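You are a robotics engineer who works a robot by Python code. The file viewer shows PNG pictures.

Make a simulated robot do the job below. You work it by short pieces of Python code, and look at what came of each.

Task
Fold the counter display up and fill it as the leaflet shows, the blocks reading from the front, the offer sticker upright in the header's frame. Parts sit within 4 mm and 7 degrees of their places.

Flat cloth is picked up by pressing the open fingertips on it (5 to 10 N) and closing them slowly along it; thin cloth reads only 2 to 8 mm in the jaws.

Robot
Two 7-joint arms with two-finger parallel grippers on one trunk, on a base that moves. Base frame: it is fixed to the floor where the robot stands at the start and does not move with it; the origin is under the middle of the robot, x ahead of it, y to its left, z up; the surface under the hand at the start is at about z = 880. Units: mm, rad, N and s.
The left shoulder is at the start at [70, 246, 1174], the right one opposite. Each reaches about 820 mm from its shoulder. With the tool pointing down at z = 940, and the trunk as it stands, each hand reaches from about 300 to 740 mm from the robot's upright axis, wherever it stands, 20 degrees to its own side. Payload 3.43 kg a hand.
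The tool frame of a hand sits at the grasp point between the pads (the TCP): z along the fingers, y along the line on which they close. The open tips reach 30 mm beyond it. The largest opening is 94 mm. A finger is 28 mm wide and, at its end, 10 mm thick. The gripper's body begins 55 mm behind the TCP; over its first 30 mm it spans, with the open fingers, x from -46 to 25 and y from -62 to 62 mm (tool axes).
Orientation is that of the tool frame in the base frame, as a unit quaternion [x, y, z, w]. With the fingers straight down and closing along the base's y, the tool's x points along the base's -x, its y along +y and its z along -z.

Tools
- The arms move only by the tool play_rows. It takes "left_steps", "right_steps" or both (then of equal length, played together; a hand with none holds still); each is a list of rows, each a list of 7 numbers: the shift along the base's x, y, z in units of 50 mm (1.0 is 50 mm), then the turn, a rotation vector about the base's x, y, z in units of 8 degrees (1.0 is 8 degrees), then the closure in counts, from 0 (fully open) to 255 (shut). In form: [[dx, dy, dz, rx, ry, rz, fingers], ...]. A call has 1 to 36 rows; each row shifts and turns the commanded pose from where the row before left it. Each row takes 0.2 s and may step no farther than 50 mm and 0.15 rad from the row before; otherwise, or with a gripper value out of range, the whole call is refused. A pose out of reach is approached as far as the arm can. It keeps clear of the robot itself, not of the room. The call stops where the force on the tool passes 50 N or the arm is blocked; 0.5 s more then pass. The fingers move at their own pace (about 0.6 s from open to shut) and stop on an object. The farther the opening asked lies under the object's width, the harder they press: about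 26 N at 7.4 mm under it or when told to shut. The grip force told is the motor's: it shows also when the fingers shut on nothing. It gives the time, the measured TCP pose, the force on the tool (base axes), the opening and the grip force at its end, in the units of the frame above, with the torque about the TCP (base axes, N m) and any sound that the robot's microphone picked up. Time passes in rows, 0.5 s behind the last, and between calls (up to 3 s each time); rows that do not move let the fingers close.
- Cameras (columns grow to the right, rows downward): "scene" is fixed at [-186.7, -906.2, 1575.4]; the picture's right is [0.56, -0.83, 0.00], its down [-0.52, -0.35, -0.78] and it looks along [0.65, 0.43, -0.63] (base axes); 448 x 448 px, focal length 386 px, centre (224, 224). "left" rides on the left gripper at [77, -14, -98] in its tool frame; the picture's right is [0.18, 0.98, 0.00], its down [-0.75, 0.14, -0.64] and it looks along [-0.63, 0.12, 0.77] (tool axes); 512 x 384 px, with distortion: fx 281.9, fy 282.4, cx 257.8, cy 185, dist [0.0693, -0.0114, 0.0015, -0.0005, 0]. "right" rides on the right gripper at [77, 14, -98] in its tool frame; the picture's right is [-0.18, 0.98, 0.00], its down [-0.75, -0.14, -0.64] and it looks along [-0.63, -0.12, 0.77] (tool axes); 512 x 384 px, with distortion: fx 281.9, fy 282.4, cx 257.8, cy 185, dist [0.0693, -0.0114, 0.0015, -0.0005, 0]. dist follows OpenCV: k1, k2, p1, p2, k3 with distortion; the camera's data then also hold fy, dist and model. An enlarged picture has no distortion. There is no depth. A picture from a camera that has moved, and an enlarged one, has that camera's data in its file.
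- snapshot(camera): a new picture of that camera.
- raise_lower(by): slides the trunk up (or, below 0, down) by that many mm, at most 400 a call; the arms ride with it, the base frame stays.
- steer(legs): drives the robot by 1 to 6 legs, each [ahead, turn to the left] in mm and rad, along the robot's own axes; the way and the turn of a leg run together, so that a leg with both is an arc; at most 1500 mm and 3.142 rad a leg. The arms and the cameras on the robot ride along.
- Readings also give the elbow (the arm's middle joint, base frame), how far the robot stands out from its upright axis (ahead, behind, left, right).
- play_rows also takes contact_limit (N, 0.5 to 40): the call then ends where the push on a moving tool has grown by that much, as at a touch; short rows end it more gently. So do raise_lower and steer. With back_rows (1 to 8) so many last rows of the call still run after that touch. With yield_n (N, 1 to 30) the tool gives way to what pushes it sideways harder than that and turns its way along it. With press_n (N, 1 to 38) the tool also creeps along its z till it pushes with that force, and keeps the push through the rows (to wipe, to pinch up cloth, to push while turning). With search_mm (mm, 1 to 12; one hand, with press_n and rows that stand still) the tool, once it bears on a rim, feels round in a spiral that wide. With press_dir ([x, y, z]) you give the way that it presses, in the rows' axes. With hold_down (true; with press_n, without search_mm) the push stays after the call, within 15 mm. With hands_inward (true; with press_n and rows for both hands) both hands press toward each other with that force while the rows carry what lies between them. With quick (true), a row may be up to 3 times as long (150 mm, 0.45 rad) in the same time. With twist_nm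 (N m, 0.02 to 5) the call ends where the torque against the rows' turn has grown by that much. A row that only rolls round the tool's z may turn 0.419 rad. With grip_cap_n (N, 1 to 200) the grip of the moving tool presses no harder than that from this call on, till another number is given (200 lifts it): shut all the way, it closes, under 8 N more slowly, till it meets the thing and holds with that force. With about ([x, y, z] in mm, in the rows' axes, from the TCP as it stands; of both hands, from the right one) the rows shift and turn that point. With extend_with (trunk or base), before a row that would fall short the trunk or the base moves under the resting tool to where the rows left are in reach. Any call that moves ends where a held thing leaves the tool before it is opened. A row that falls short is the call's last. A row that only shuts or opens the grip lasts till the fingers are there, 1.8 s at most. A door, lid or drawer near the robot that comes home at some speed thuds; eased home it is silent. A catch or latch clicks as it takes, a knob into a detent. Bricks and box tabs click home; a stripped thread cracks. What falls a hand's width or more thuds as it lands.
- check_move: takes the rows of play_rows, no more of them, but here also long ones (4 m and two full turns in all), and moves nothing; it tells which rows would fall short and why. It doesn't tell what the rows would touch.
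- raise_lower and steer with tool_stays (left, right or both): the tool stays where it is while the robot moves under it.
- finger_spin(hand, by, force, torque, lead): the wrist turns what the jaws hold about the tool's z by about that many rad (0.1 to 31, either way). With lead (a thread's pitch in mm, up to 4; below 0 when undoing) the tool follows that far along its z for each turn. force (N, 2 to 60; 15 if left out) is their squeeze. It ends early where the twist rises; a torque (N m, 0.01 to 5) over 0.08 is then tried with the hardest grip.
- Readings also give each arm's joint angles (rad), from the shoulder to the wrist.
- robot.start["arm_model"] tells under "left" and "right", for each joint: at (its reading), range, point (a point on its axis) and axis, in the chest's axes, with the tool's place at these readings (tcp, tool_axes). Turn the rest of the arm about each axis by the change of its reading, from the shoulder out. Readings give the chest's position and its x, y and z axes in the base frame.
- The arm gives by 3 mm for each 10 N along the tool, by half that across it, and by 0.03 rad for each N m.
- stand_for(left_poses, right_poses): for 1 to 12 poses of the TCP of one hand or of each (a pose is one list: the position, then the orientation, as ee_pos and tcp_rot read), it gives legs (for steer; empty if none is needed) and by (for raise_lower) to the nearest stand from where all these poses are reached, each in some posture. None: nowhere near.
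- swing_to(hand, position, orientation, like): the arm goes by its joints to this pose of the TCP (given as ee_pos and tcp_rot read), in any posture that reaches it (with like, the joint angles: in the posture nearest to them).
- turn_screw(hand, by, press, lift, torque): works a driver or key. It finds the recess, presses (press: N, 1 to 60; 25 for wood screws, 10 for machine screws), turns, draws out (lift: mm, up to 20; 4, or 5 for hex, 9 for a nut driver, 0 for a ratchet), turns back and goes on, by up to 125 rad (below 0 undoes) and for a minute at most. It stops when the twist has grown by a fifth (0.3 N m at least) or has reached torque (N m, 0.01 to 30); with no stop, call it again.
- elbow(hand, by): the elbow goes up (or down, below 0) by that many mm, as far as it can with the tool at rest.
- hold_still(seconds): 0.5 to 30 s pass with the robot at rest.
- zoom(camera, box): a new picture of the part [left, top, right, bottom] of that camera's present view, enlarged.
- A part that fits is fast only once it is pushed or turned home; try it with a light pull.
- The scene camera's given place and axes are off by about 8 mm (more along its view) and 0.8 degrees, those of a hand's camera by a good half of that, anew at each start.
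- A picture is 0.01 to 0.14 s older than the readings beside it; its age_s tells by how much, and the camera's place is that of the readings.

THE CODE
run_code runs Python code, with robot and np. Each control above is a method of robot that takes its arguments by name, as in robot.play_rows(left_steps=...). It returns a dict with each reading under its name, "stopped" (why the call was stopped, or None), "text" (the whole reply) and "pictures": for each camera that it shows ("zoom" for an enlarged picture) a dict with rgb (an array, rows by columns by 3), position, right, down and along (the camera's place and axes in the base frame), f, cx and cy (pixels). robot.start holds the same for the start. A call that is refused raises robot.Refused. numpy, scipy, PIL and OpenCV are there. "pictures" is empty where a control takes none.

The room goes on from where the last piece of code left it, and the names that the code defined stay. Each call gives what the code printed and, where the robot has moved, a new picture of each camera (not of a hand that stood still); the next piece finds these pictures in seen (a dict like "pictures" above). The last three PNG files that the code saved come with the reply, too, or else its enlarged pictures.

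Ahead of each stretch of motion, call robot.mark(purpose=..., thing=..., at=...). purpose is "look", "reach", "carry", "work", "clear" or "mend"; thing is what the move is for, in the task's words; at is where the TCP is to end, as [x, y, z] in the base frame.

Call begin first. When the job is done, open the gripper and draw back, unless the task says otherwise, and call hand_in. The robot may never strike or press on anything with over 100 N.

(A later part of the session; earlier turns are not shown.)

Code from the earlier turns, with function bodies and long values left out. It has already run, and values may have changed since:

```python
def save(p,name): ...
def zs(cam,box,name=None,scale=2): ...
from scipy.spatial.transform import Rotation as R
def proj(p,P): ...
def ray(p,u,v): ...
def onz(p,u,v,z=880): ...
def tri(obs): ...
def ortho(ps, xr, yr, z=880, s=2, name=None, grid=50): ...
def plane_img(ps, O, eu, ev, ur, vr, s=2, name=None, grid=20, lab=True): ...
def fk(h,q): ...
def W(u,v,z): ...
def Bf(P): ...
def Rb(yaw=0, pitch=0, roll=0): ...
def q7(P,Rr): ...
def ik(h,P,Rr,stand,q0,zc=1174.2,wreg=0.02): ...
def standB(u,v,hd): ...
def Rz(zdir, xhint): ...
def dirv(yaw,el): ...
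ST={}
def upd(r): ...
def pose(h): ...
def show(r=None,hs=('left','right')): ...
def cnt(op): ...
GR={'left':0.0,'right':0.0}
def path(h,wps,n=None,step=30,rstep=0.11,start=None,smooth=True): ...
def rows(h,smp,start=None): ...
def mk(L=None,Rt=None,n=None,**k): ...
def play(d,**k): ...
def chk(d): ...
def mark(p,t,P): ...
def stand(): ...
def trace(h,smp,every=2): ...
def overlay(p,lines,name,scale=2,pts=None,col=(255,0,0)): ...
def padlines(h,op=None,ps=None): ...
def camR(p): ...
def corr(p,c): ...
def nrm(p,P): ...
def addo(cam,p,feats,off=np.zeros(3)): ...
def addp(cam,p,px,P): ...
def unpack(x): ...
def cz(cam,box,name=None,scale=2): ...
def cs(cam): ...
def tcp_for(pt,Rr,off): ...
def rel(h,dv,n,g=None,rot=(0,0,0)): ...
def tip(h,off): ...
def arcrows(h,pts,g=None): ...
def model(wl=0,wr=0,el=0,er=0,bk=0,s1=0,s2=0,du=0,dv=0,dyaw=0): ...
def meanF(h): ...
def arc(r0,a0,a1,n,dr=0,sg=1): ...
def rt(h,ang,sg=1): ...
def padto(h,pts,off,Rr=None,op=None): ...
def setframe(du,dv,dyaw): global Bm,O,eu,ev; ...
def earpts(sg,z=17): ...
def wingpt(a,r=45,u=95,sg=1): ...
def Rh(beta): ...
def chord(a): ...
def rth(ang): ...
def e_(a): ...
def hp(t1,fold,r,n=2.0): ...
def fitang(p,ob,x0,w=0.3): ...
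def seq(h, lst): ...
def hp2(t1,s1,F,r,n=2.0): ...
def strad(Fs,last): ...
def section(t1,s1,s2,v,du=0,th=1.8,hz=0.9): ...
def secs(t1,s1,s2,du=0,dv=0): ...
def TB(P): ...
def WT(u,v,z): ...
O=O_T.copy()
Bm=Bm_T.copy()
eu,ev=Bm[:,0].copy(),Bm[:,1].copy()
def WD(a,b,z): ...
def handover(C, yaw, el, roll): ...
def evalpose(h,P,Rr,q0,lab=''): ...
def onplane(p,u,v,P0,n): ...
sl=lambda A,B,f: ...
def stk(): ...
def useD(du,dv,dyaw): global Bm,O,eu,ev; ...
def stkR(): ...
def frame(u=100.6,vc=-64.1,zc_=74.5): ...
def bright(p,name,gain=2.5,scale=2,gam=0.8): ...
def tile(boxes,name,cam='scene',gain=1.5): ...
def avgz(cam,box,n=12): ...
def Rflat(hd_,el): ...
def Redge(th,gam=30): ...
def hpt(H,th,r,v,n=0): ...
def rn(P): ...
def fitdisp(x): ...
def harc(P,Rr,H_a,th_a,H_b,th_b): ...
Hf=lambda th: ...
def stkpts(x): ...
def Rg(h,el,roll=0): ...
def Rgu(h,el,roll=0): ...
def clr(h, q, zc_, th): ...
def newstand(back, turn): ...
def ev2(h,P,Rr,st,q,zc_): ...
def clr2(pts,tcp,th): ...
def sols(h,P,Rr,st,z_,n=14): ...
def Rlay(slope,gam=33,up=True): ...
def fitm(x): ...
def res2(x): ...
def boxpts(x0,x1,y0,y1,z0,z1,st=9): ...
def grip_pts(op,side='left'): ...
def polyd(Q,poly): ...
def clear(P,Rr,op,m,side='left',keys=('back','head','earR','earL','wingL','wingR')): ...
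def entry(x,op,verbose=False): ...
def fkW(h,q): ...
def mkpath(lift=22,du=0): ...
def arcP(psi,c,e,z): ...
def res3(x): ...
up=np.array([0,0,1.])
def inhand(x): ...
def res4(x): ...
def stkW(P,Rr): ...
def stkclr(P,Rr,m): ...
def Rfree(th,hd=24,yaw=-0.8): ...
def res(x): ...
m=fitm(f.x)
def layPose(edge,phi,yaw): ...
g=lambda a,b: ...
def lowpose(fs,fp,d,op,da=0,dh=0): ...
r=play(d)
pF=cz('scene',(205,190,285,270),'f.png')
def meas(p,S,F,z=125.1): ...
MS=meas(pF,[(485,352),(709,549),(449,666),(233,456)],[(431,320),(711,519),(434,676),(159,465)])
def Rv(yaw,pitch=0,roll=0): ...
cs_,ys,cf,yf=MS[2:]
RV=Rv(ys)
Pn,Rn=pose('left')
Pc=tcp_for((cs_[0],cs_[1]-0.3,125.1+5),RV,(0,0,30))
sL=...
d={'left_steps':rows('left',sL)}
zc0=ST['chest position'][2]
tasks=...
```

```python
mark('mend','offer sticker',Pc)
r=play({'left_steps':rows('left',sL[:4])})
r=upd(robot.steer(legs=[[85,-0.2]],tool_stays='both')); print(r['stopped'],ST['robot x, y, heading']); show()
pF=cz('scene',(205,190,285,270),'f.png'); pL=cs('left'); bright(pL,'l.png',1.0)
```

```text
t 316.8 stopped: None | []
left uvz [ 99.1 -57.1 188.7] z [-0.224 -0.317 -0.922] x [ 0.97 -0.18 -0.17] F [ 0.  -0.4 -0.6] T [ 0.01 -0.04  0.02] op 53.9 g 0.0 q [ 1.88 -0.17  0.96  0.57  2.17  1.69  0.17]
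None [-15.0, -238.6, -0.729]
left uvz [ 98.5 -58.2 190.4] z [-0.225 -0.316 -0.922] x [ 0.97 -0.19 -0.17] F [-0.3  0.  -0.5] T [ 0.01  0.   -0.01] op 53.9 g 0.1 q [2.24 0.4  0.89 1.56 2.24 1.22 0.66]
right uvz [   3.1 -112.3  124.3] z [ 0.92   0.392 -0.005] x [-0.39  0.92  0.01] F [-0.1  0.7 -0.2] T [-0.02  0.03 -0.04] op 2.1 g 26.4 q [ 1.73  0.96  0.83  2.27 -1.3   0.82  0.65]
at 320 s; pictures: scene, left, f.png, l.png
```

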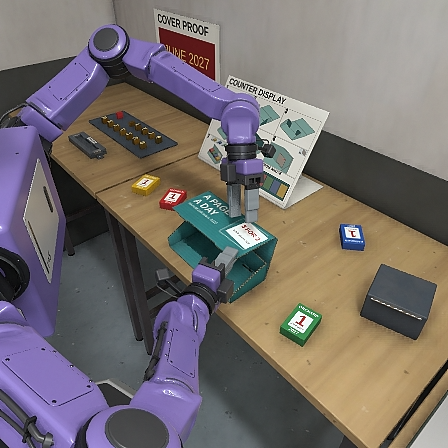

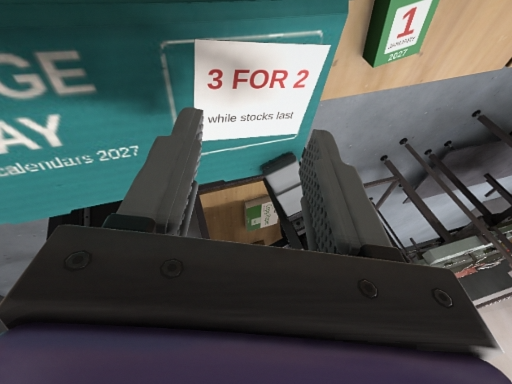

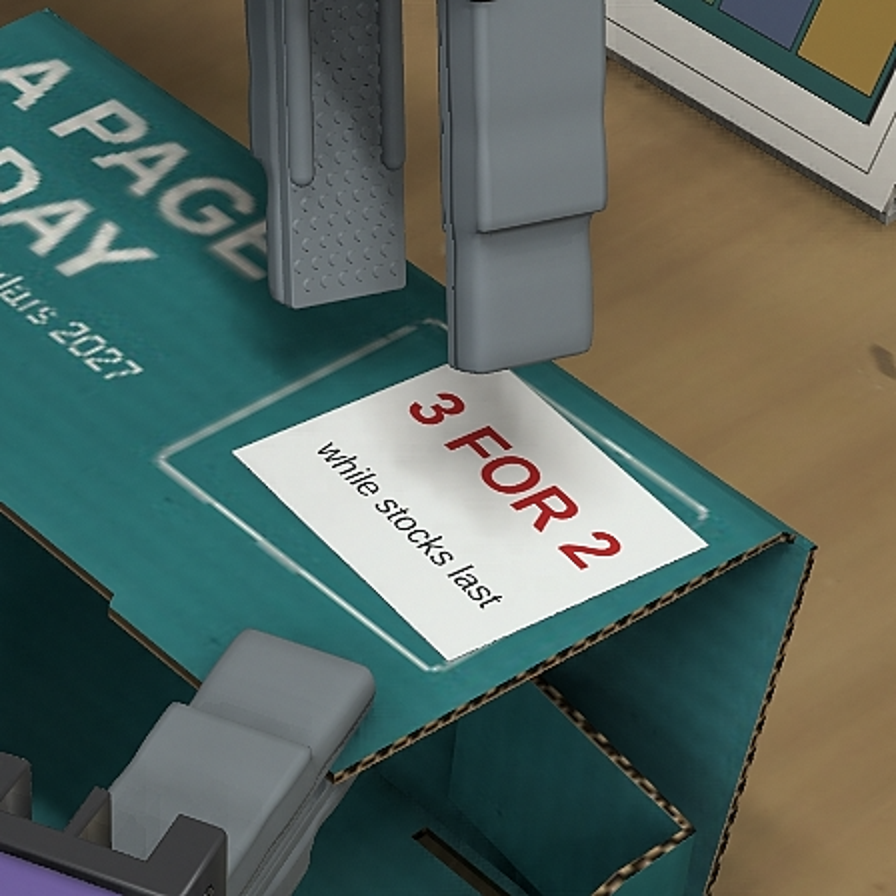

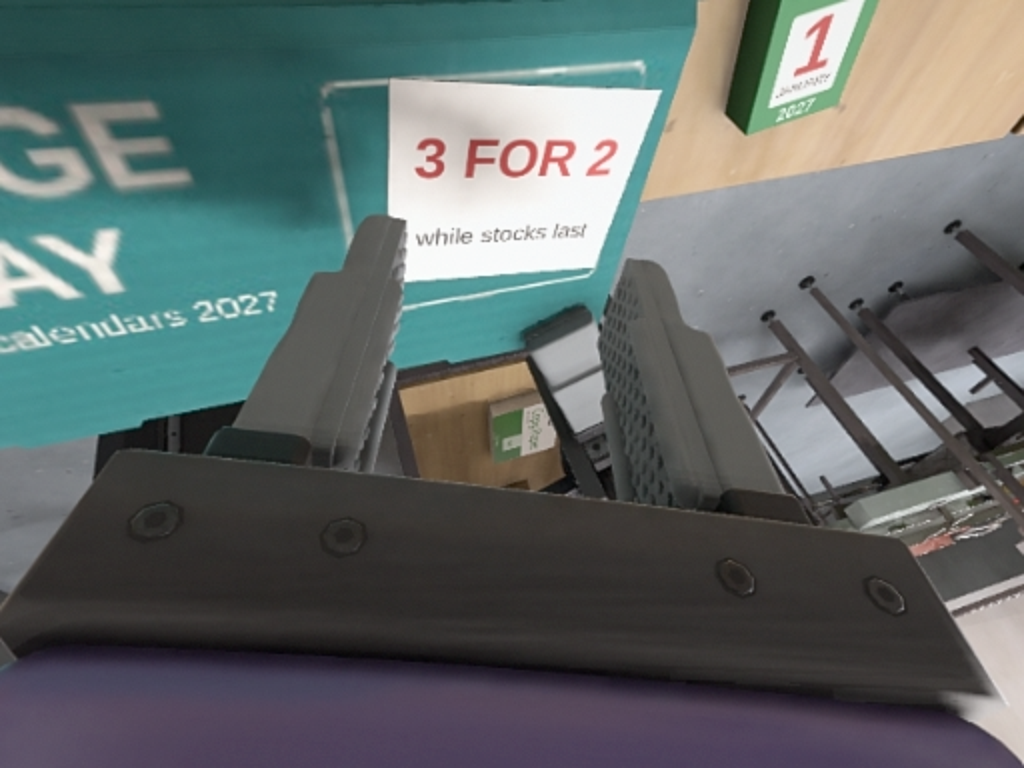

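```python
MS=meas(pF,[(484,348),(708,545),(449,661),(232,452)],[(430,316),(709,515),(433,671),(158,460)],z=125.2)
for nm,a,b in(('TR',(708,545),(661,90)),('BR',(449,661),(594,267)),('fTR',(709,515),(645,62)),('fBR',(433,671),(592,277))):
    X,e=tri([(pF,a[0]/2,a[1]/2),(pL,b[0]/2,b[1]/2)]); print(nm,np.round(Bf(X),1),e)
cs_,ys,cf,yf=MS[2:]
RV=Rv(ys,0.3,0.2); print(np.round(Bm.T@RV.as_matrix(),3)); Pn,Rn=pose('left')
Pc=tcp_for((cs_[0]-1,cs_[1]-0.2,125.2+4),RV,(0,0,30))
sL=path('left',[(Pc+Bm@[1,4,18],sl(Rn,RV,0.85),80),(Pc+Bm@[0,0,7],RV,82)],step=20)+[(Pc+Bm@[0,0,2],RV,cnt(82)),(Pc,RV,cnt(82)),(Pc,RV,cnt(82))]
d={'left_steps':rows('left',sL)}; c=chk(d)
if 'every row' in c['text']: r=play(d)
pF=cz('scene',(205,190,285,270),'f.png'); pL=cz('left',(110,40,410,265),'l.png'); pR=cz('right',(200,0,360,160),'r.png')
```

```text
sticker [[128.1, -46.4], [118.2, -121.5], [55.5, -112.8], [65.3, -37.7]] [ 91.8 -79.6] -7.7
frame [ 89.3 -71.8] -1.2 offset [ 2.5 -7.8] -6.5
TR [ 119.4 -120.7  124.5] [np.float64(0.2), np.float64(0.2)]
BR [  56.  -112.5  125.1] [np.float64(0.2), np.float64(0.2)]
fTR [ 127.  -113.9  123.7] [np.float64(0.3), np.float64(0.3)]
fBR [  51.4 -112.6  125.4] [np.float64(0.0), np.float64(0.0)]
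[[ 0.991 -0.134 -0.005]
 [-0.134 -0.991  0.004]
 [-0.005 -0.003 -1.   ]]
7 rows: every row is in reach
t 321.4 stopped: None | []
left uvz [ 90.6 -78.5 157.3] z [-0.002  0.006 -1.   ] x [ 0.99 -0.13 -0.  ] F [-0.3  1.2 -0.6] T [-0.02 -0.01  0.01] op 82.1 g 0.0 q [2.27 0.06 0.79 1.42 2.09 1.36 0.8 ]
at 321 s; pictures: scene, left, f.png, l.png, r.png
```

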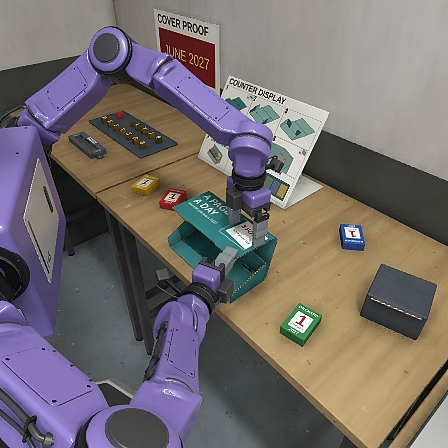

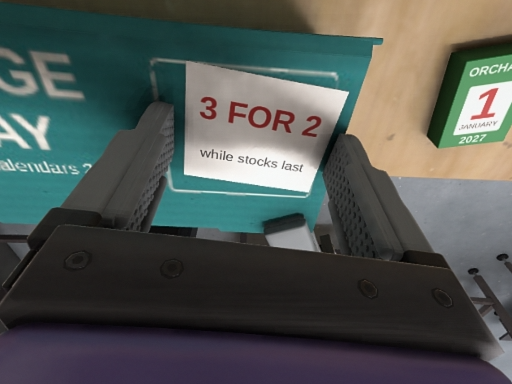

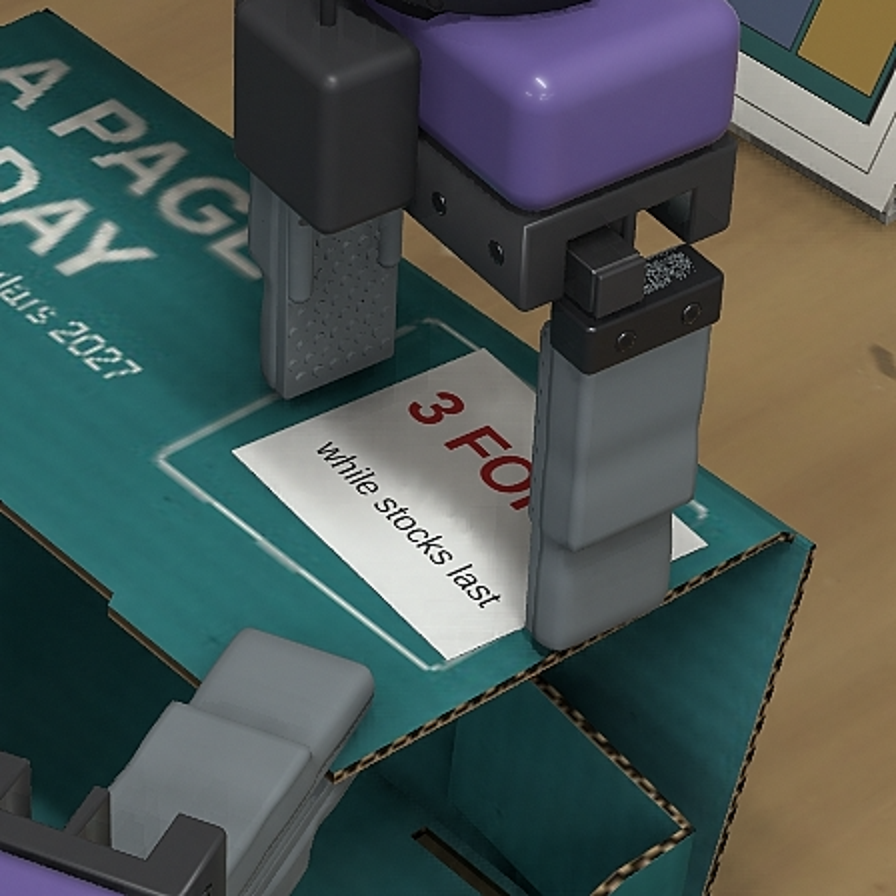

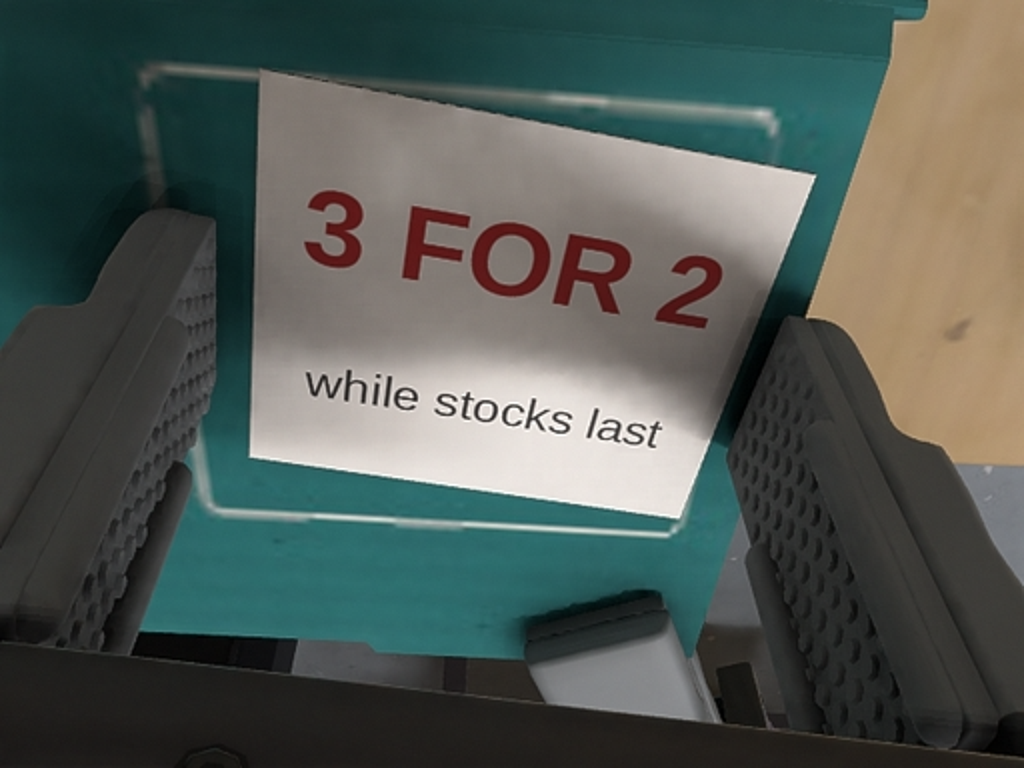

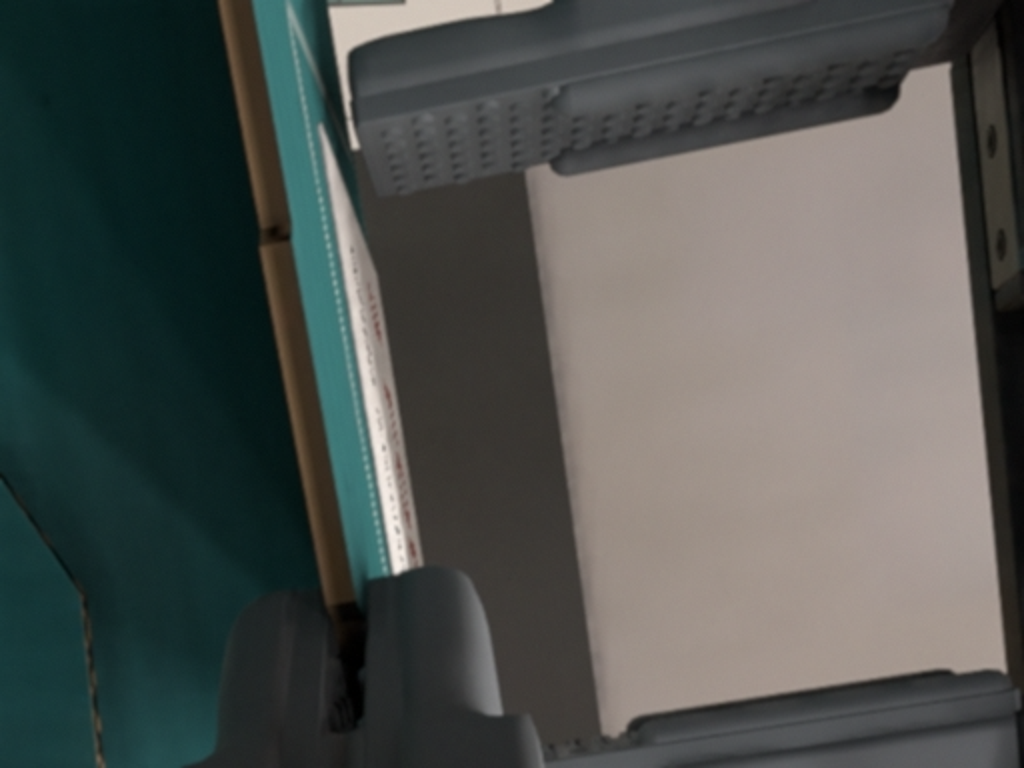

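```python
r=play({'left_steps':rel('left',(0.3,-0.3,-3.4),3,rot=(0,0.8,0))+rel('left',(0,0,0),3)})
pL=cz('left',(110,40,410,265),'l.png'); pR=cz('right',(220,0,320,100),'r.png')
```

```text
t 322.6 stopped: None | ['left_mean force: [0.18, 0.5, 0.79]', 'right_mean force: [0.39, -0.08, -0.01]']
left uvz [ 91.5 -78.2 154.9] z [-0.014  0.003 -1.   ] x [ 0.99 -0.13 -0.01] F [-0.1 -0.5 -0.1] T [-0.03 -0.01 -0.02] op 82.1 g 0.1 q [2.26 0.06 0.79 1.41 2.09 1.36 0.8 ]
at 323 s; pictures: scene, left, l.png, r.png
```

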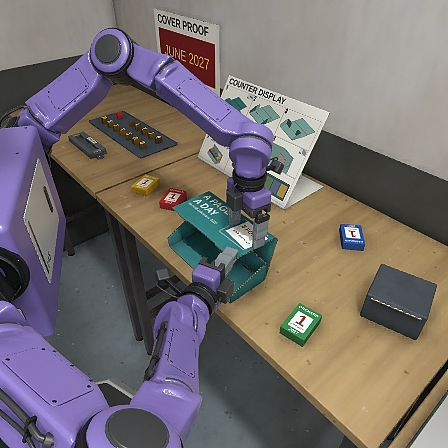

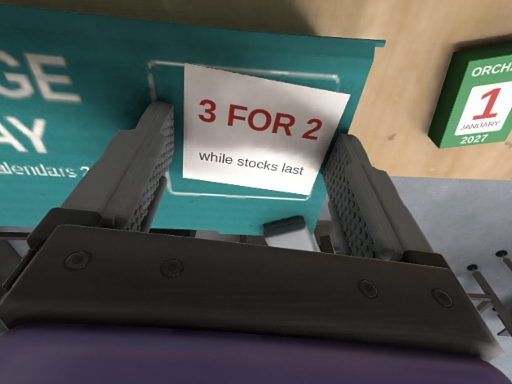

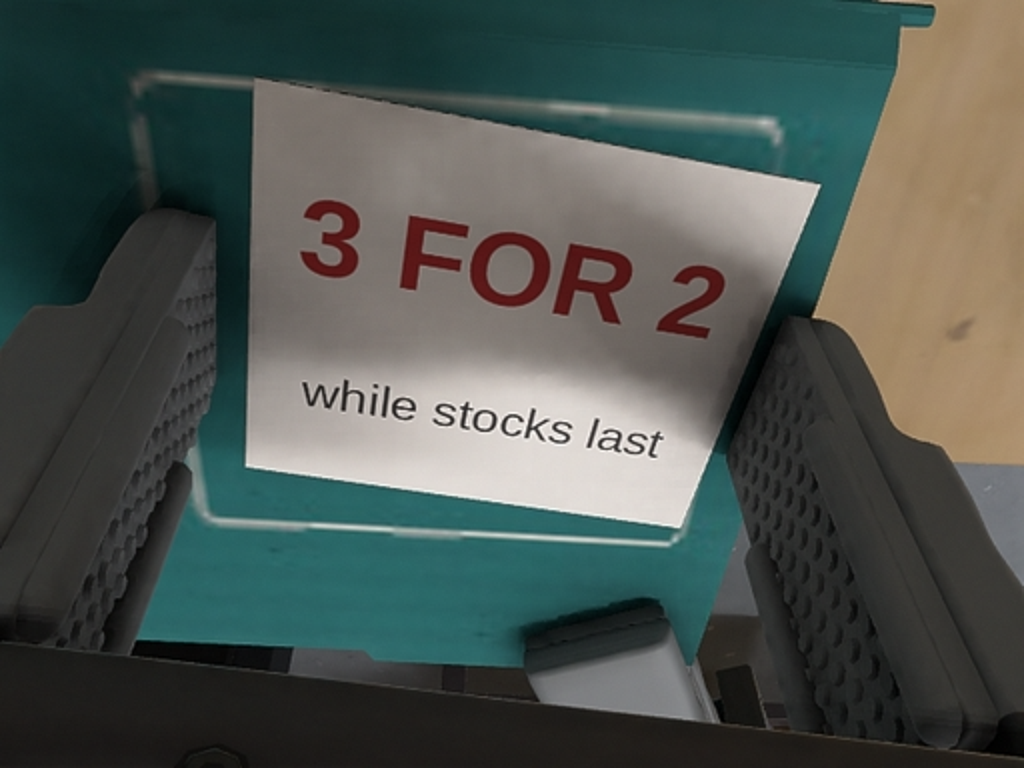

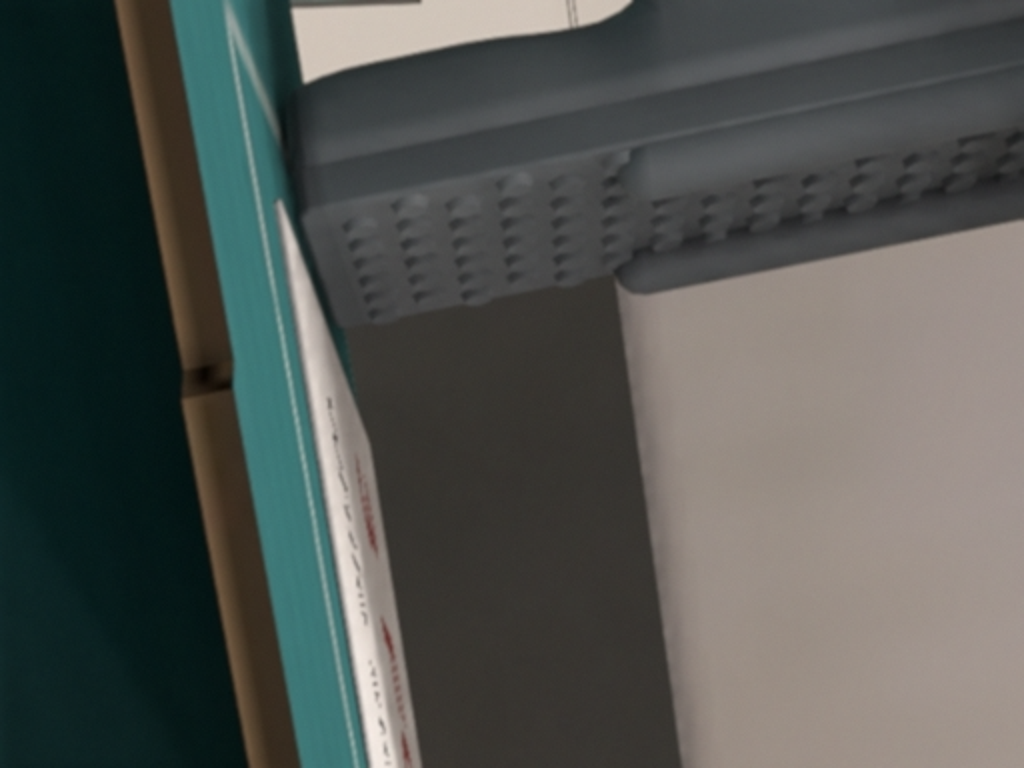

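```python
g82=GR['left']; g77=cnt(77.4); print(g82,g77)
Pn,Rn=pose('left')
mark('mend','offer sticker',Pn+Bm@[-2.5,7.5,-1])
rw=rel('left',(0,0,-0.8),2,rot=(0,0.3,0))+rel('left',(0,0,0),2)+rel('left',(0,0,0),3,g=round(g77))+rel('left',(-2.3,7.5,0),6,g=round(g77),rot=(0,0,6.8))+rel('left',(0,0,0),3,g=round(g77))
r=play({'left_steps':rw},press_n=1.8); print([l for l in r['text'].split('\n') if 'heard' in l or 'press' in l])
pF=cz('scene',(205,190,285,270),'f.png'); pL=cz('left',(110,40,410,265),'l.png'); pR=cz('right',(220,0,320,100),'r.png')
```

```text
33.0 45.031914893617014
t 326.4 stopped: None | ['left_mean force: [0.43, -1.19, 1.73]', 'right_mean force: [-0.98, 0.94, 0.14]']
left uvz [ 89.1 -71.1 153.7] z [-0.02  -0.002 -1.   ] x [ 1.   -0.02 -0.02] F [ 0.3 -0.6  2.3] T [ 0.01 -0.03 -0.06] op 77.7 g 0.2 q [2.28 0.08 0.78 1.46 2.1  1.34 0.92]
[]
at 326 s; pictures: scene, left, f.png, l.png, r.png
```

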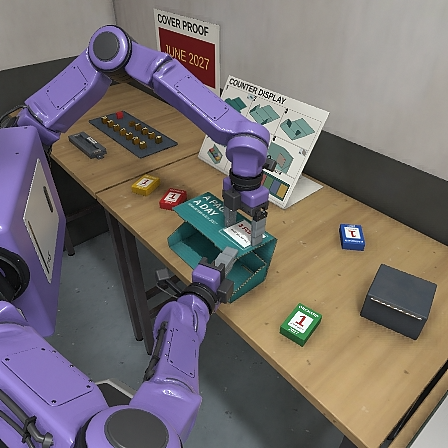

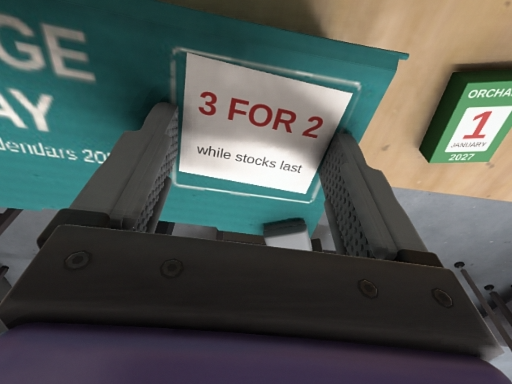

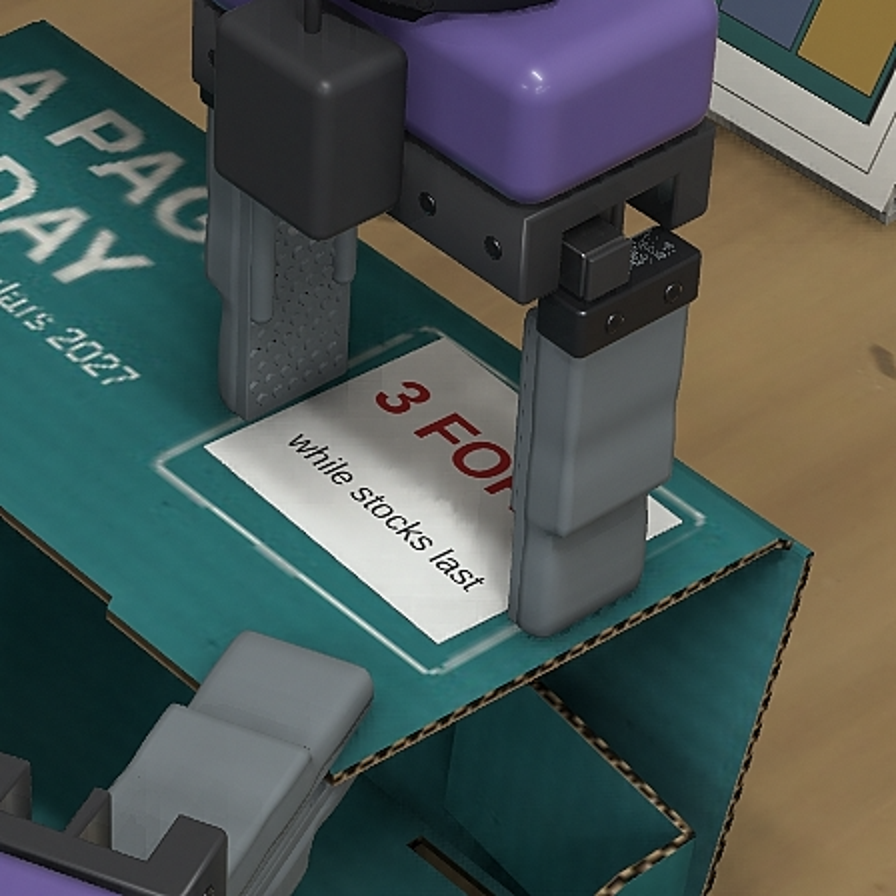

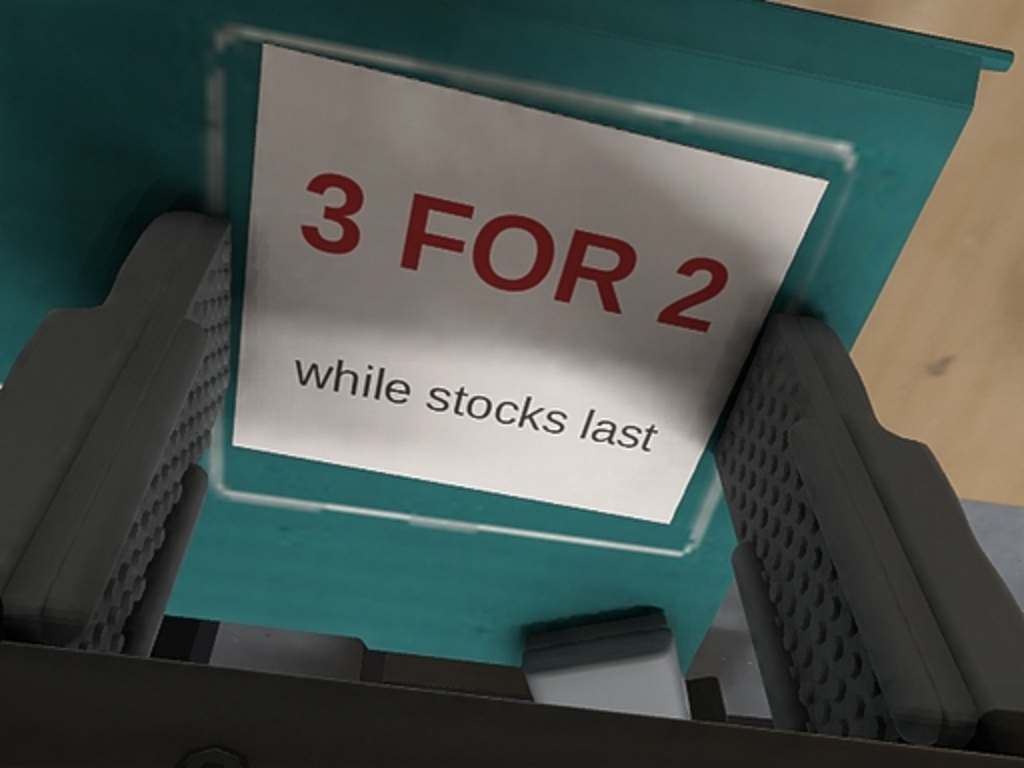

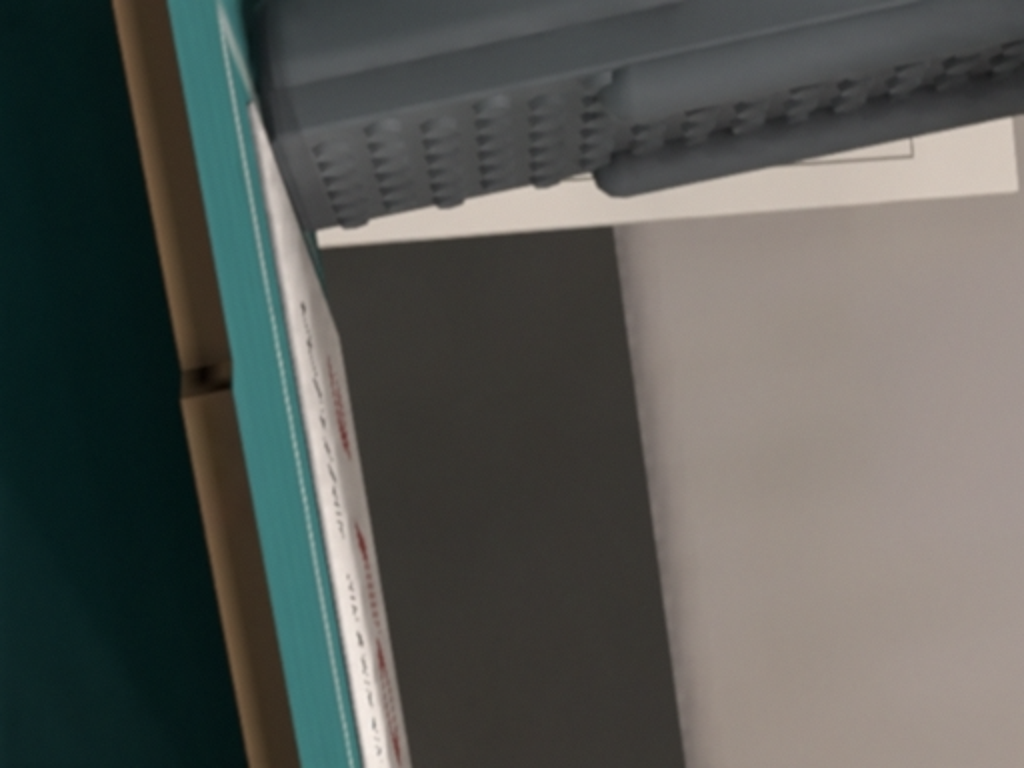

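```python
MS=meas(pL,[(263,43),(829,181),(669,524),(233,445)],[(220,31),(857,149),(691,555),(217,494)],z=123.6)
MS2=meas(pF,[(443,335),(683,521),(438,644),(204,446)],[(427,326),(706,520),(431,674),(155,464)],z=123.6)
```

```text
sticker [[129.6, -35.7], [124.4, -110.0], [60.5, -106.2], [66.0, -31.2]] [ 95.1 -70.8] -3.9
frame [ 91.6 -70.8] -0.7 offset [3.5 0.1] -3.2
sticker [[126.1, -36.1], [121.1, -111.9], [58.5, -106.6], [63.5, -31.0]] [ 92.3 -71.4] -4.3
frame [ 88.9 -71.4] -1.3 offset [ 3.3 -0. ] -3.0
at 326 s; pictures: none, as the robot has not moved
```

```python
g74=round(cnt(74.5)); print(g74)
Pn,Rn=pose('left')
mark('mend','offer sticker',Pn+Bm@[-3.3,0,0])
rw=rel('left',(0,0,0),5,g=g74)+rel('left',(-3.3,0,0),4,g=g74)+rel('left',(0,0,0),2,g=g74)
r=play({'left_steps':rw},press_n=1.6); print([l for l in r['text'].split('\n') if 'heard' in l or 'press' in l])
pF=cz('scene',(205,190,285,270),'f.png'); pL=cz('left',(110,40,410,265),'l.png')
```

```text
53
t 329.0 stopped: None | ['left_mean force: [1.14, -0.23, 1.67]', 'right_mean force: [-0.92, 0.14, -0.02]']
left uvz [ 85.9 -70.  152.9] z [-0.024 -0.003 -1.   ] x [ 1.   -0.01 -0.02] F [ 1.6 -0.1  1.7] T [0.03 0.01 0.01] op 75.6 g 4.4 q [2.28 0.08 0.78 1.47 2.1  1.34 0.93]
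[]
at 329 s; pictures: scene, f.png, l.png
```

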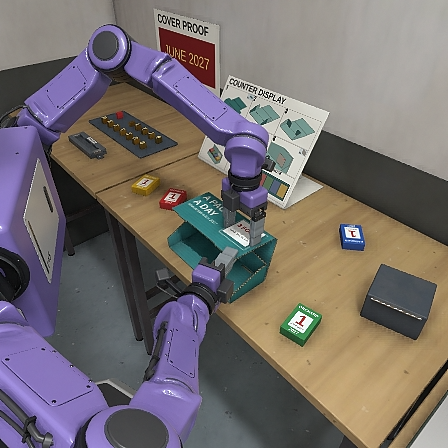

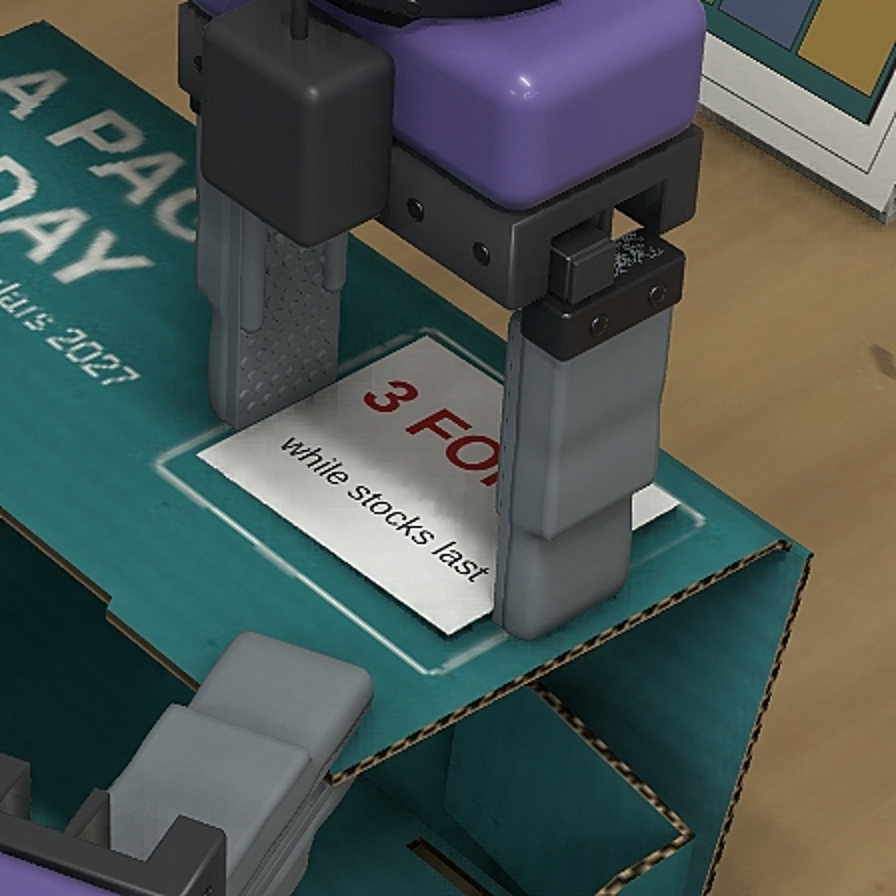

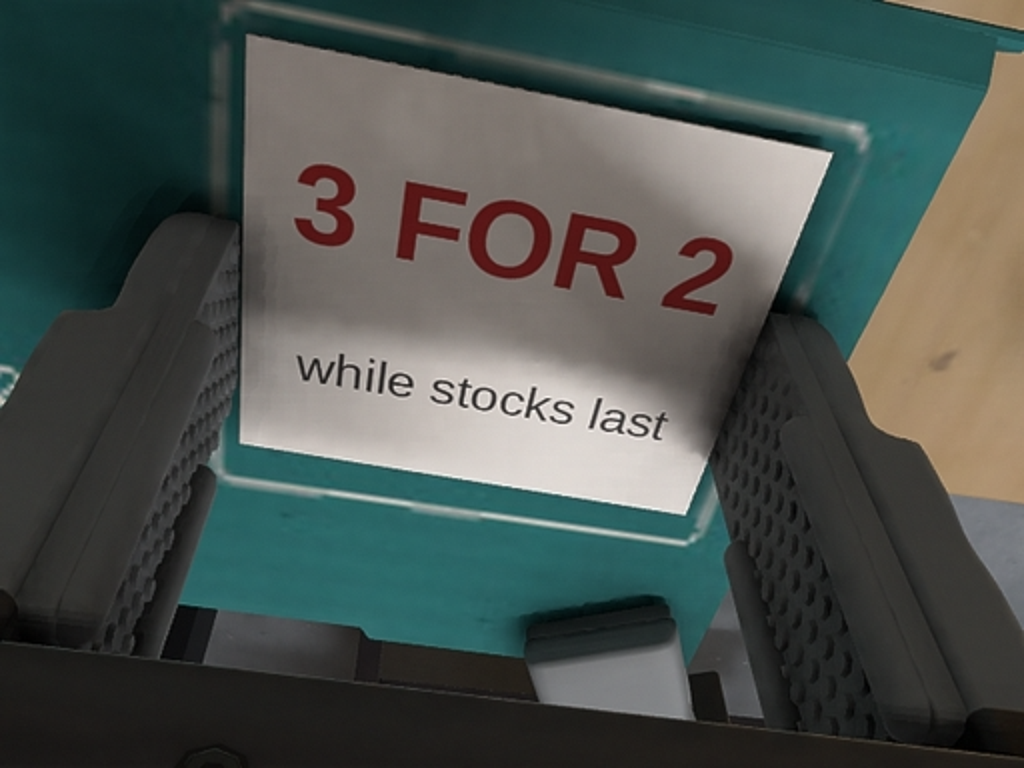

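```python
def tri4(A,B):
    out=[]
    for a,b in zip(A,B):
        X,e=tri([(pF,a[0]/2,a[1]/2),(pL,b[0]/2,b[1]/2)]); out.append(Bf(X))
    out=np.array(out); er=out[1]+out[2]-out[0]-out[3]; print(np.round(out,1).tolist(),'centre',np.round(out.mean(0),1),'yaw %.1f'%np.degrees(np.arctan2(er[0],-er[1]))); return out
S4=tri4([(421,334),(679,508),(449,634),(197,455)],[(246,34),(833,152),(686,515),(239,443)])
F4=tri4([(427,327),(706,521),(431,674),(155,465)],[(225,2),(869,131),(695,545),(222,481)])
pR=cz('right',(220,0,320,100),'r.png')
```

```text
[[125.1, -31.3, 121.6], [124.2, -108.4, 123.5], [60.6, -107.6, 126.1], [61.2, -31.3, 123.2]] centre [ 92.8 -69.6 123.6] yaw -0.6
[[128.4, -29.0, 120.8], [127.2, -113.0, 121.4], [51.8, -112.1, 124.0], [52.5, -28.4, 123.4]] centre [ 90.  -70.6 122.4] yaw -0.6
at 329 s; pictures: r.png
```

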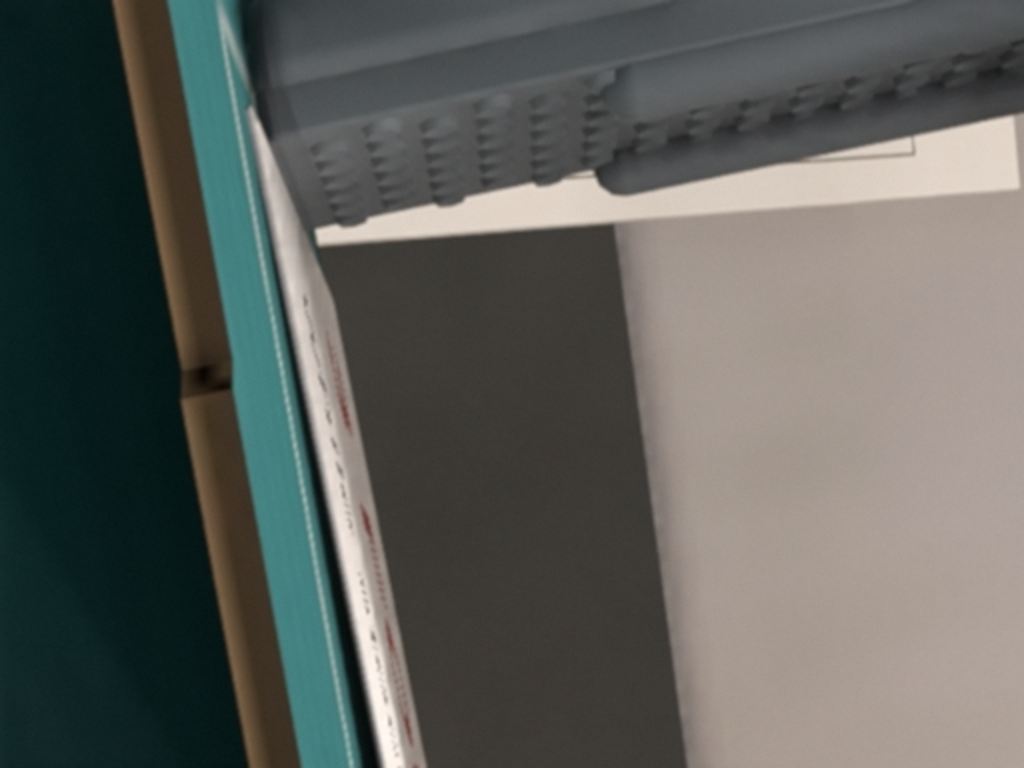

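```python
Pn,Rn=pose('left')
mark('mend','offer sticker',Pn+Bm@[-2.9,-1,0])
rw=rel('left',(-2.9,-1.0,0.1),4,g=g74)+rel('left',(0,0,0),2,g=g74)
r=play({'left_steps':rw},press_n=1.4); print([l for l in r['text'].split('\n') if 'heard' in l or 'press' in l])
pF=cz('scene',(205,190,285,270),'f.png'); pL=cz('left',(110,30,410,255),'l.png')
```

```text
t 330.4 stopped: None | ['left_mean force: [1.23, 0.54, 1.42]', 'right_mean force: [-0.92, 0.2, -0.03]']
left uvz [ 82.2 -72.1 154. ] z [-0.024 -0.003 -1.   ] x [ 1.   -0.01 -0.02] F [1.  0.9 1.1] T [0.05 0.01 0.  ] op 75.6 g 4.6 q [2.28 0.08 0.79 1.47 2.1  1.33 0.94]
[]
at 330 s; pictures: scene, left, f.png, l.png
```

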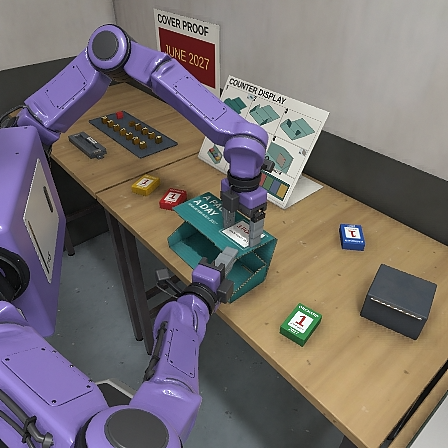

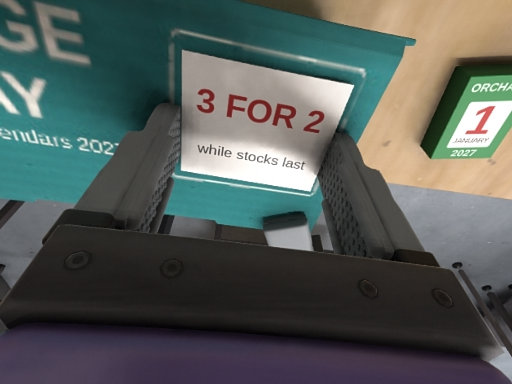

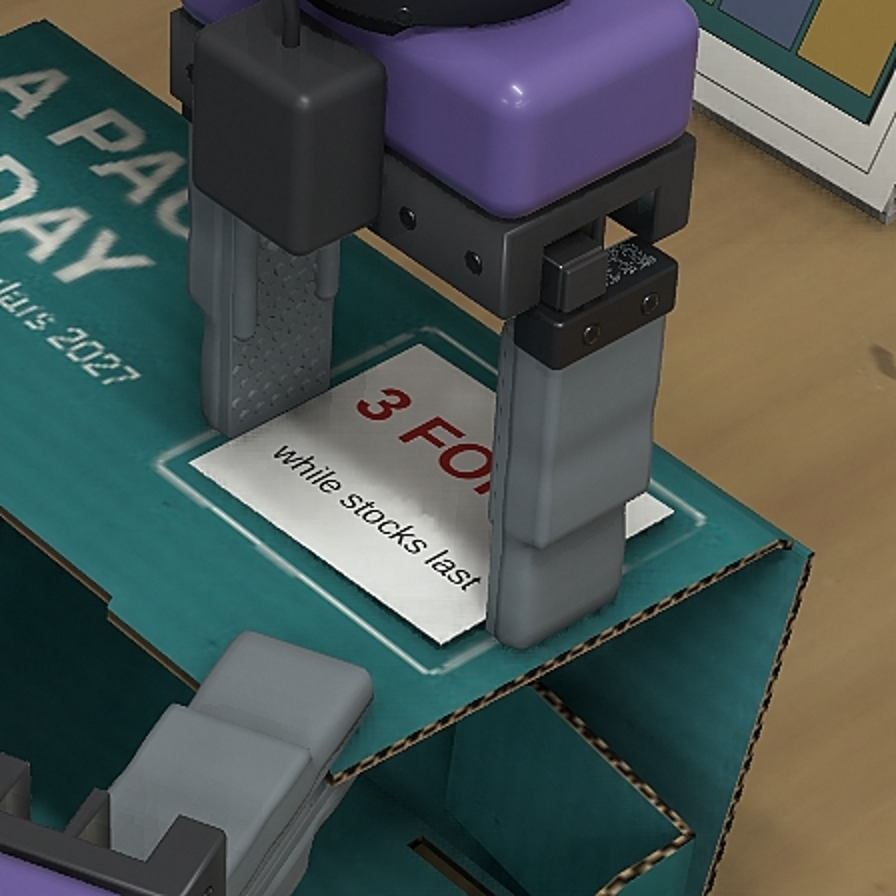

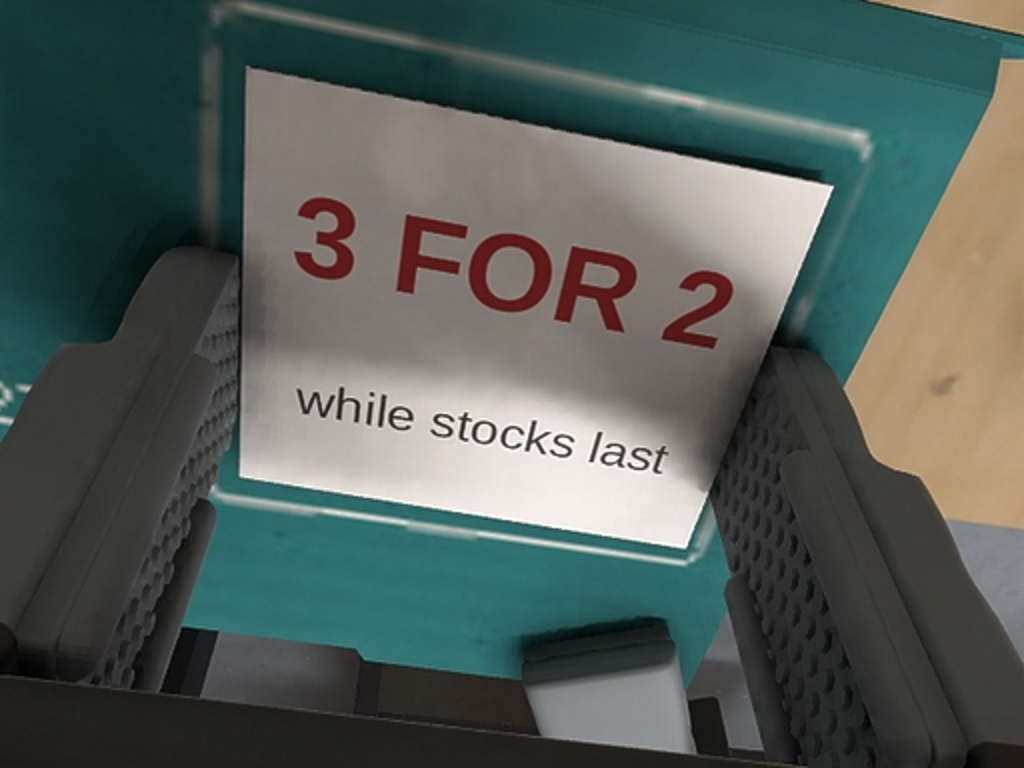

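```python
S4=tri4([(419,344),(674,515),(442,642),(188,463)],[(247,66),(833,186),(687,549),(239,477)])
F4=tri4([(427,326),(706,521),(431,674),(155,464)],[(215,3),(873,137),(696,565),(211,495)])
```

```text
[[121.4, -34.2, 122.7], [120.4, -110.3, 125.0], [57.0, -109.5, 127.4], [57.3, -33.4, 124.3]] centre [ 89.  -71.8 124.8] yaw -0.5
[[127.6, -30.2, 122.0], [126.4, -113.8, 122.4], [51.2, -113.0, 124.9], [52.3, -28.8, 123.8]] centre [ 89.4 -71.5 123.3] yaw -0.8
at 330 s; pictures: none, as the robot has not moved
```

```python
Pn,Rn=pose('left')
Pm=Pn+Bm@[7.2,0.3,0]
lst=[(Pn,Rn,79),(Pn,Rn,82.5),(Pn,Rn,82.5),(Pn+up*4,Rn,82.5),(Pn+up*9,Rn,82.5),(Pn+up*12+eu*2,Rn,82.5),(Pn+up*13+eu*4,Rn,55),(Pm+up*12,Rn,25),(Pm+up*10,Rn,0),(Pm+up*7,Rn,0),(Pm+up*5.5,Rn,0),(Pm+up*5.5,Rn,0)]
mark('reach','offer sticker',Pm)
r=play({'left_steps':seq('left',lst)})
pF=cz('scene',(205,190,285,270),'f.png'); pL=cz('left',(110,30,410,255),'l.png')
```

```text
t 333.1 stopped: None | []
left uvz [ 90.2 -72.7 158.3] z [-0.024 -0.003 -1.   ] x [ 1.   -0.02 -0.02] F [-0.7 -0.2 -0.3] T [ 0.03 -0.   -0.01] op 0.2 g 20.2 q [2.28 0.08 0.79 1.44 2.1  1.36 0.91]
at 333 s; pictures: scene, left, f.png, l.png
```

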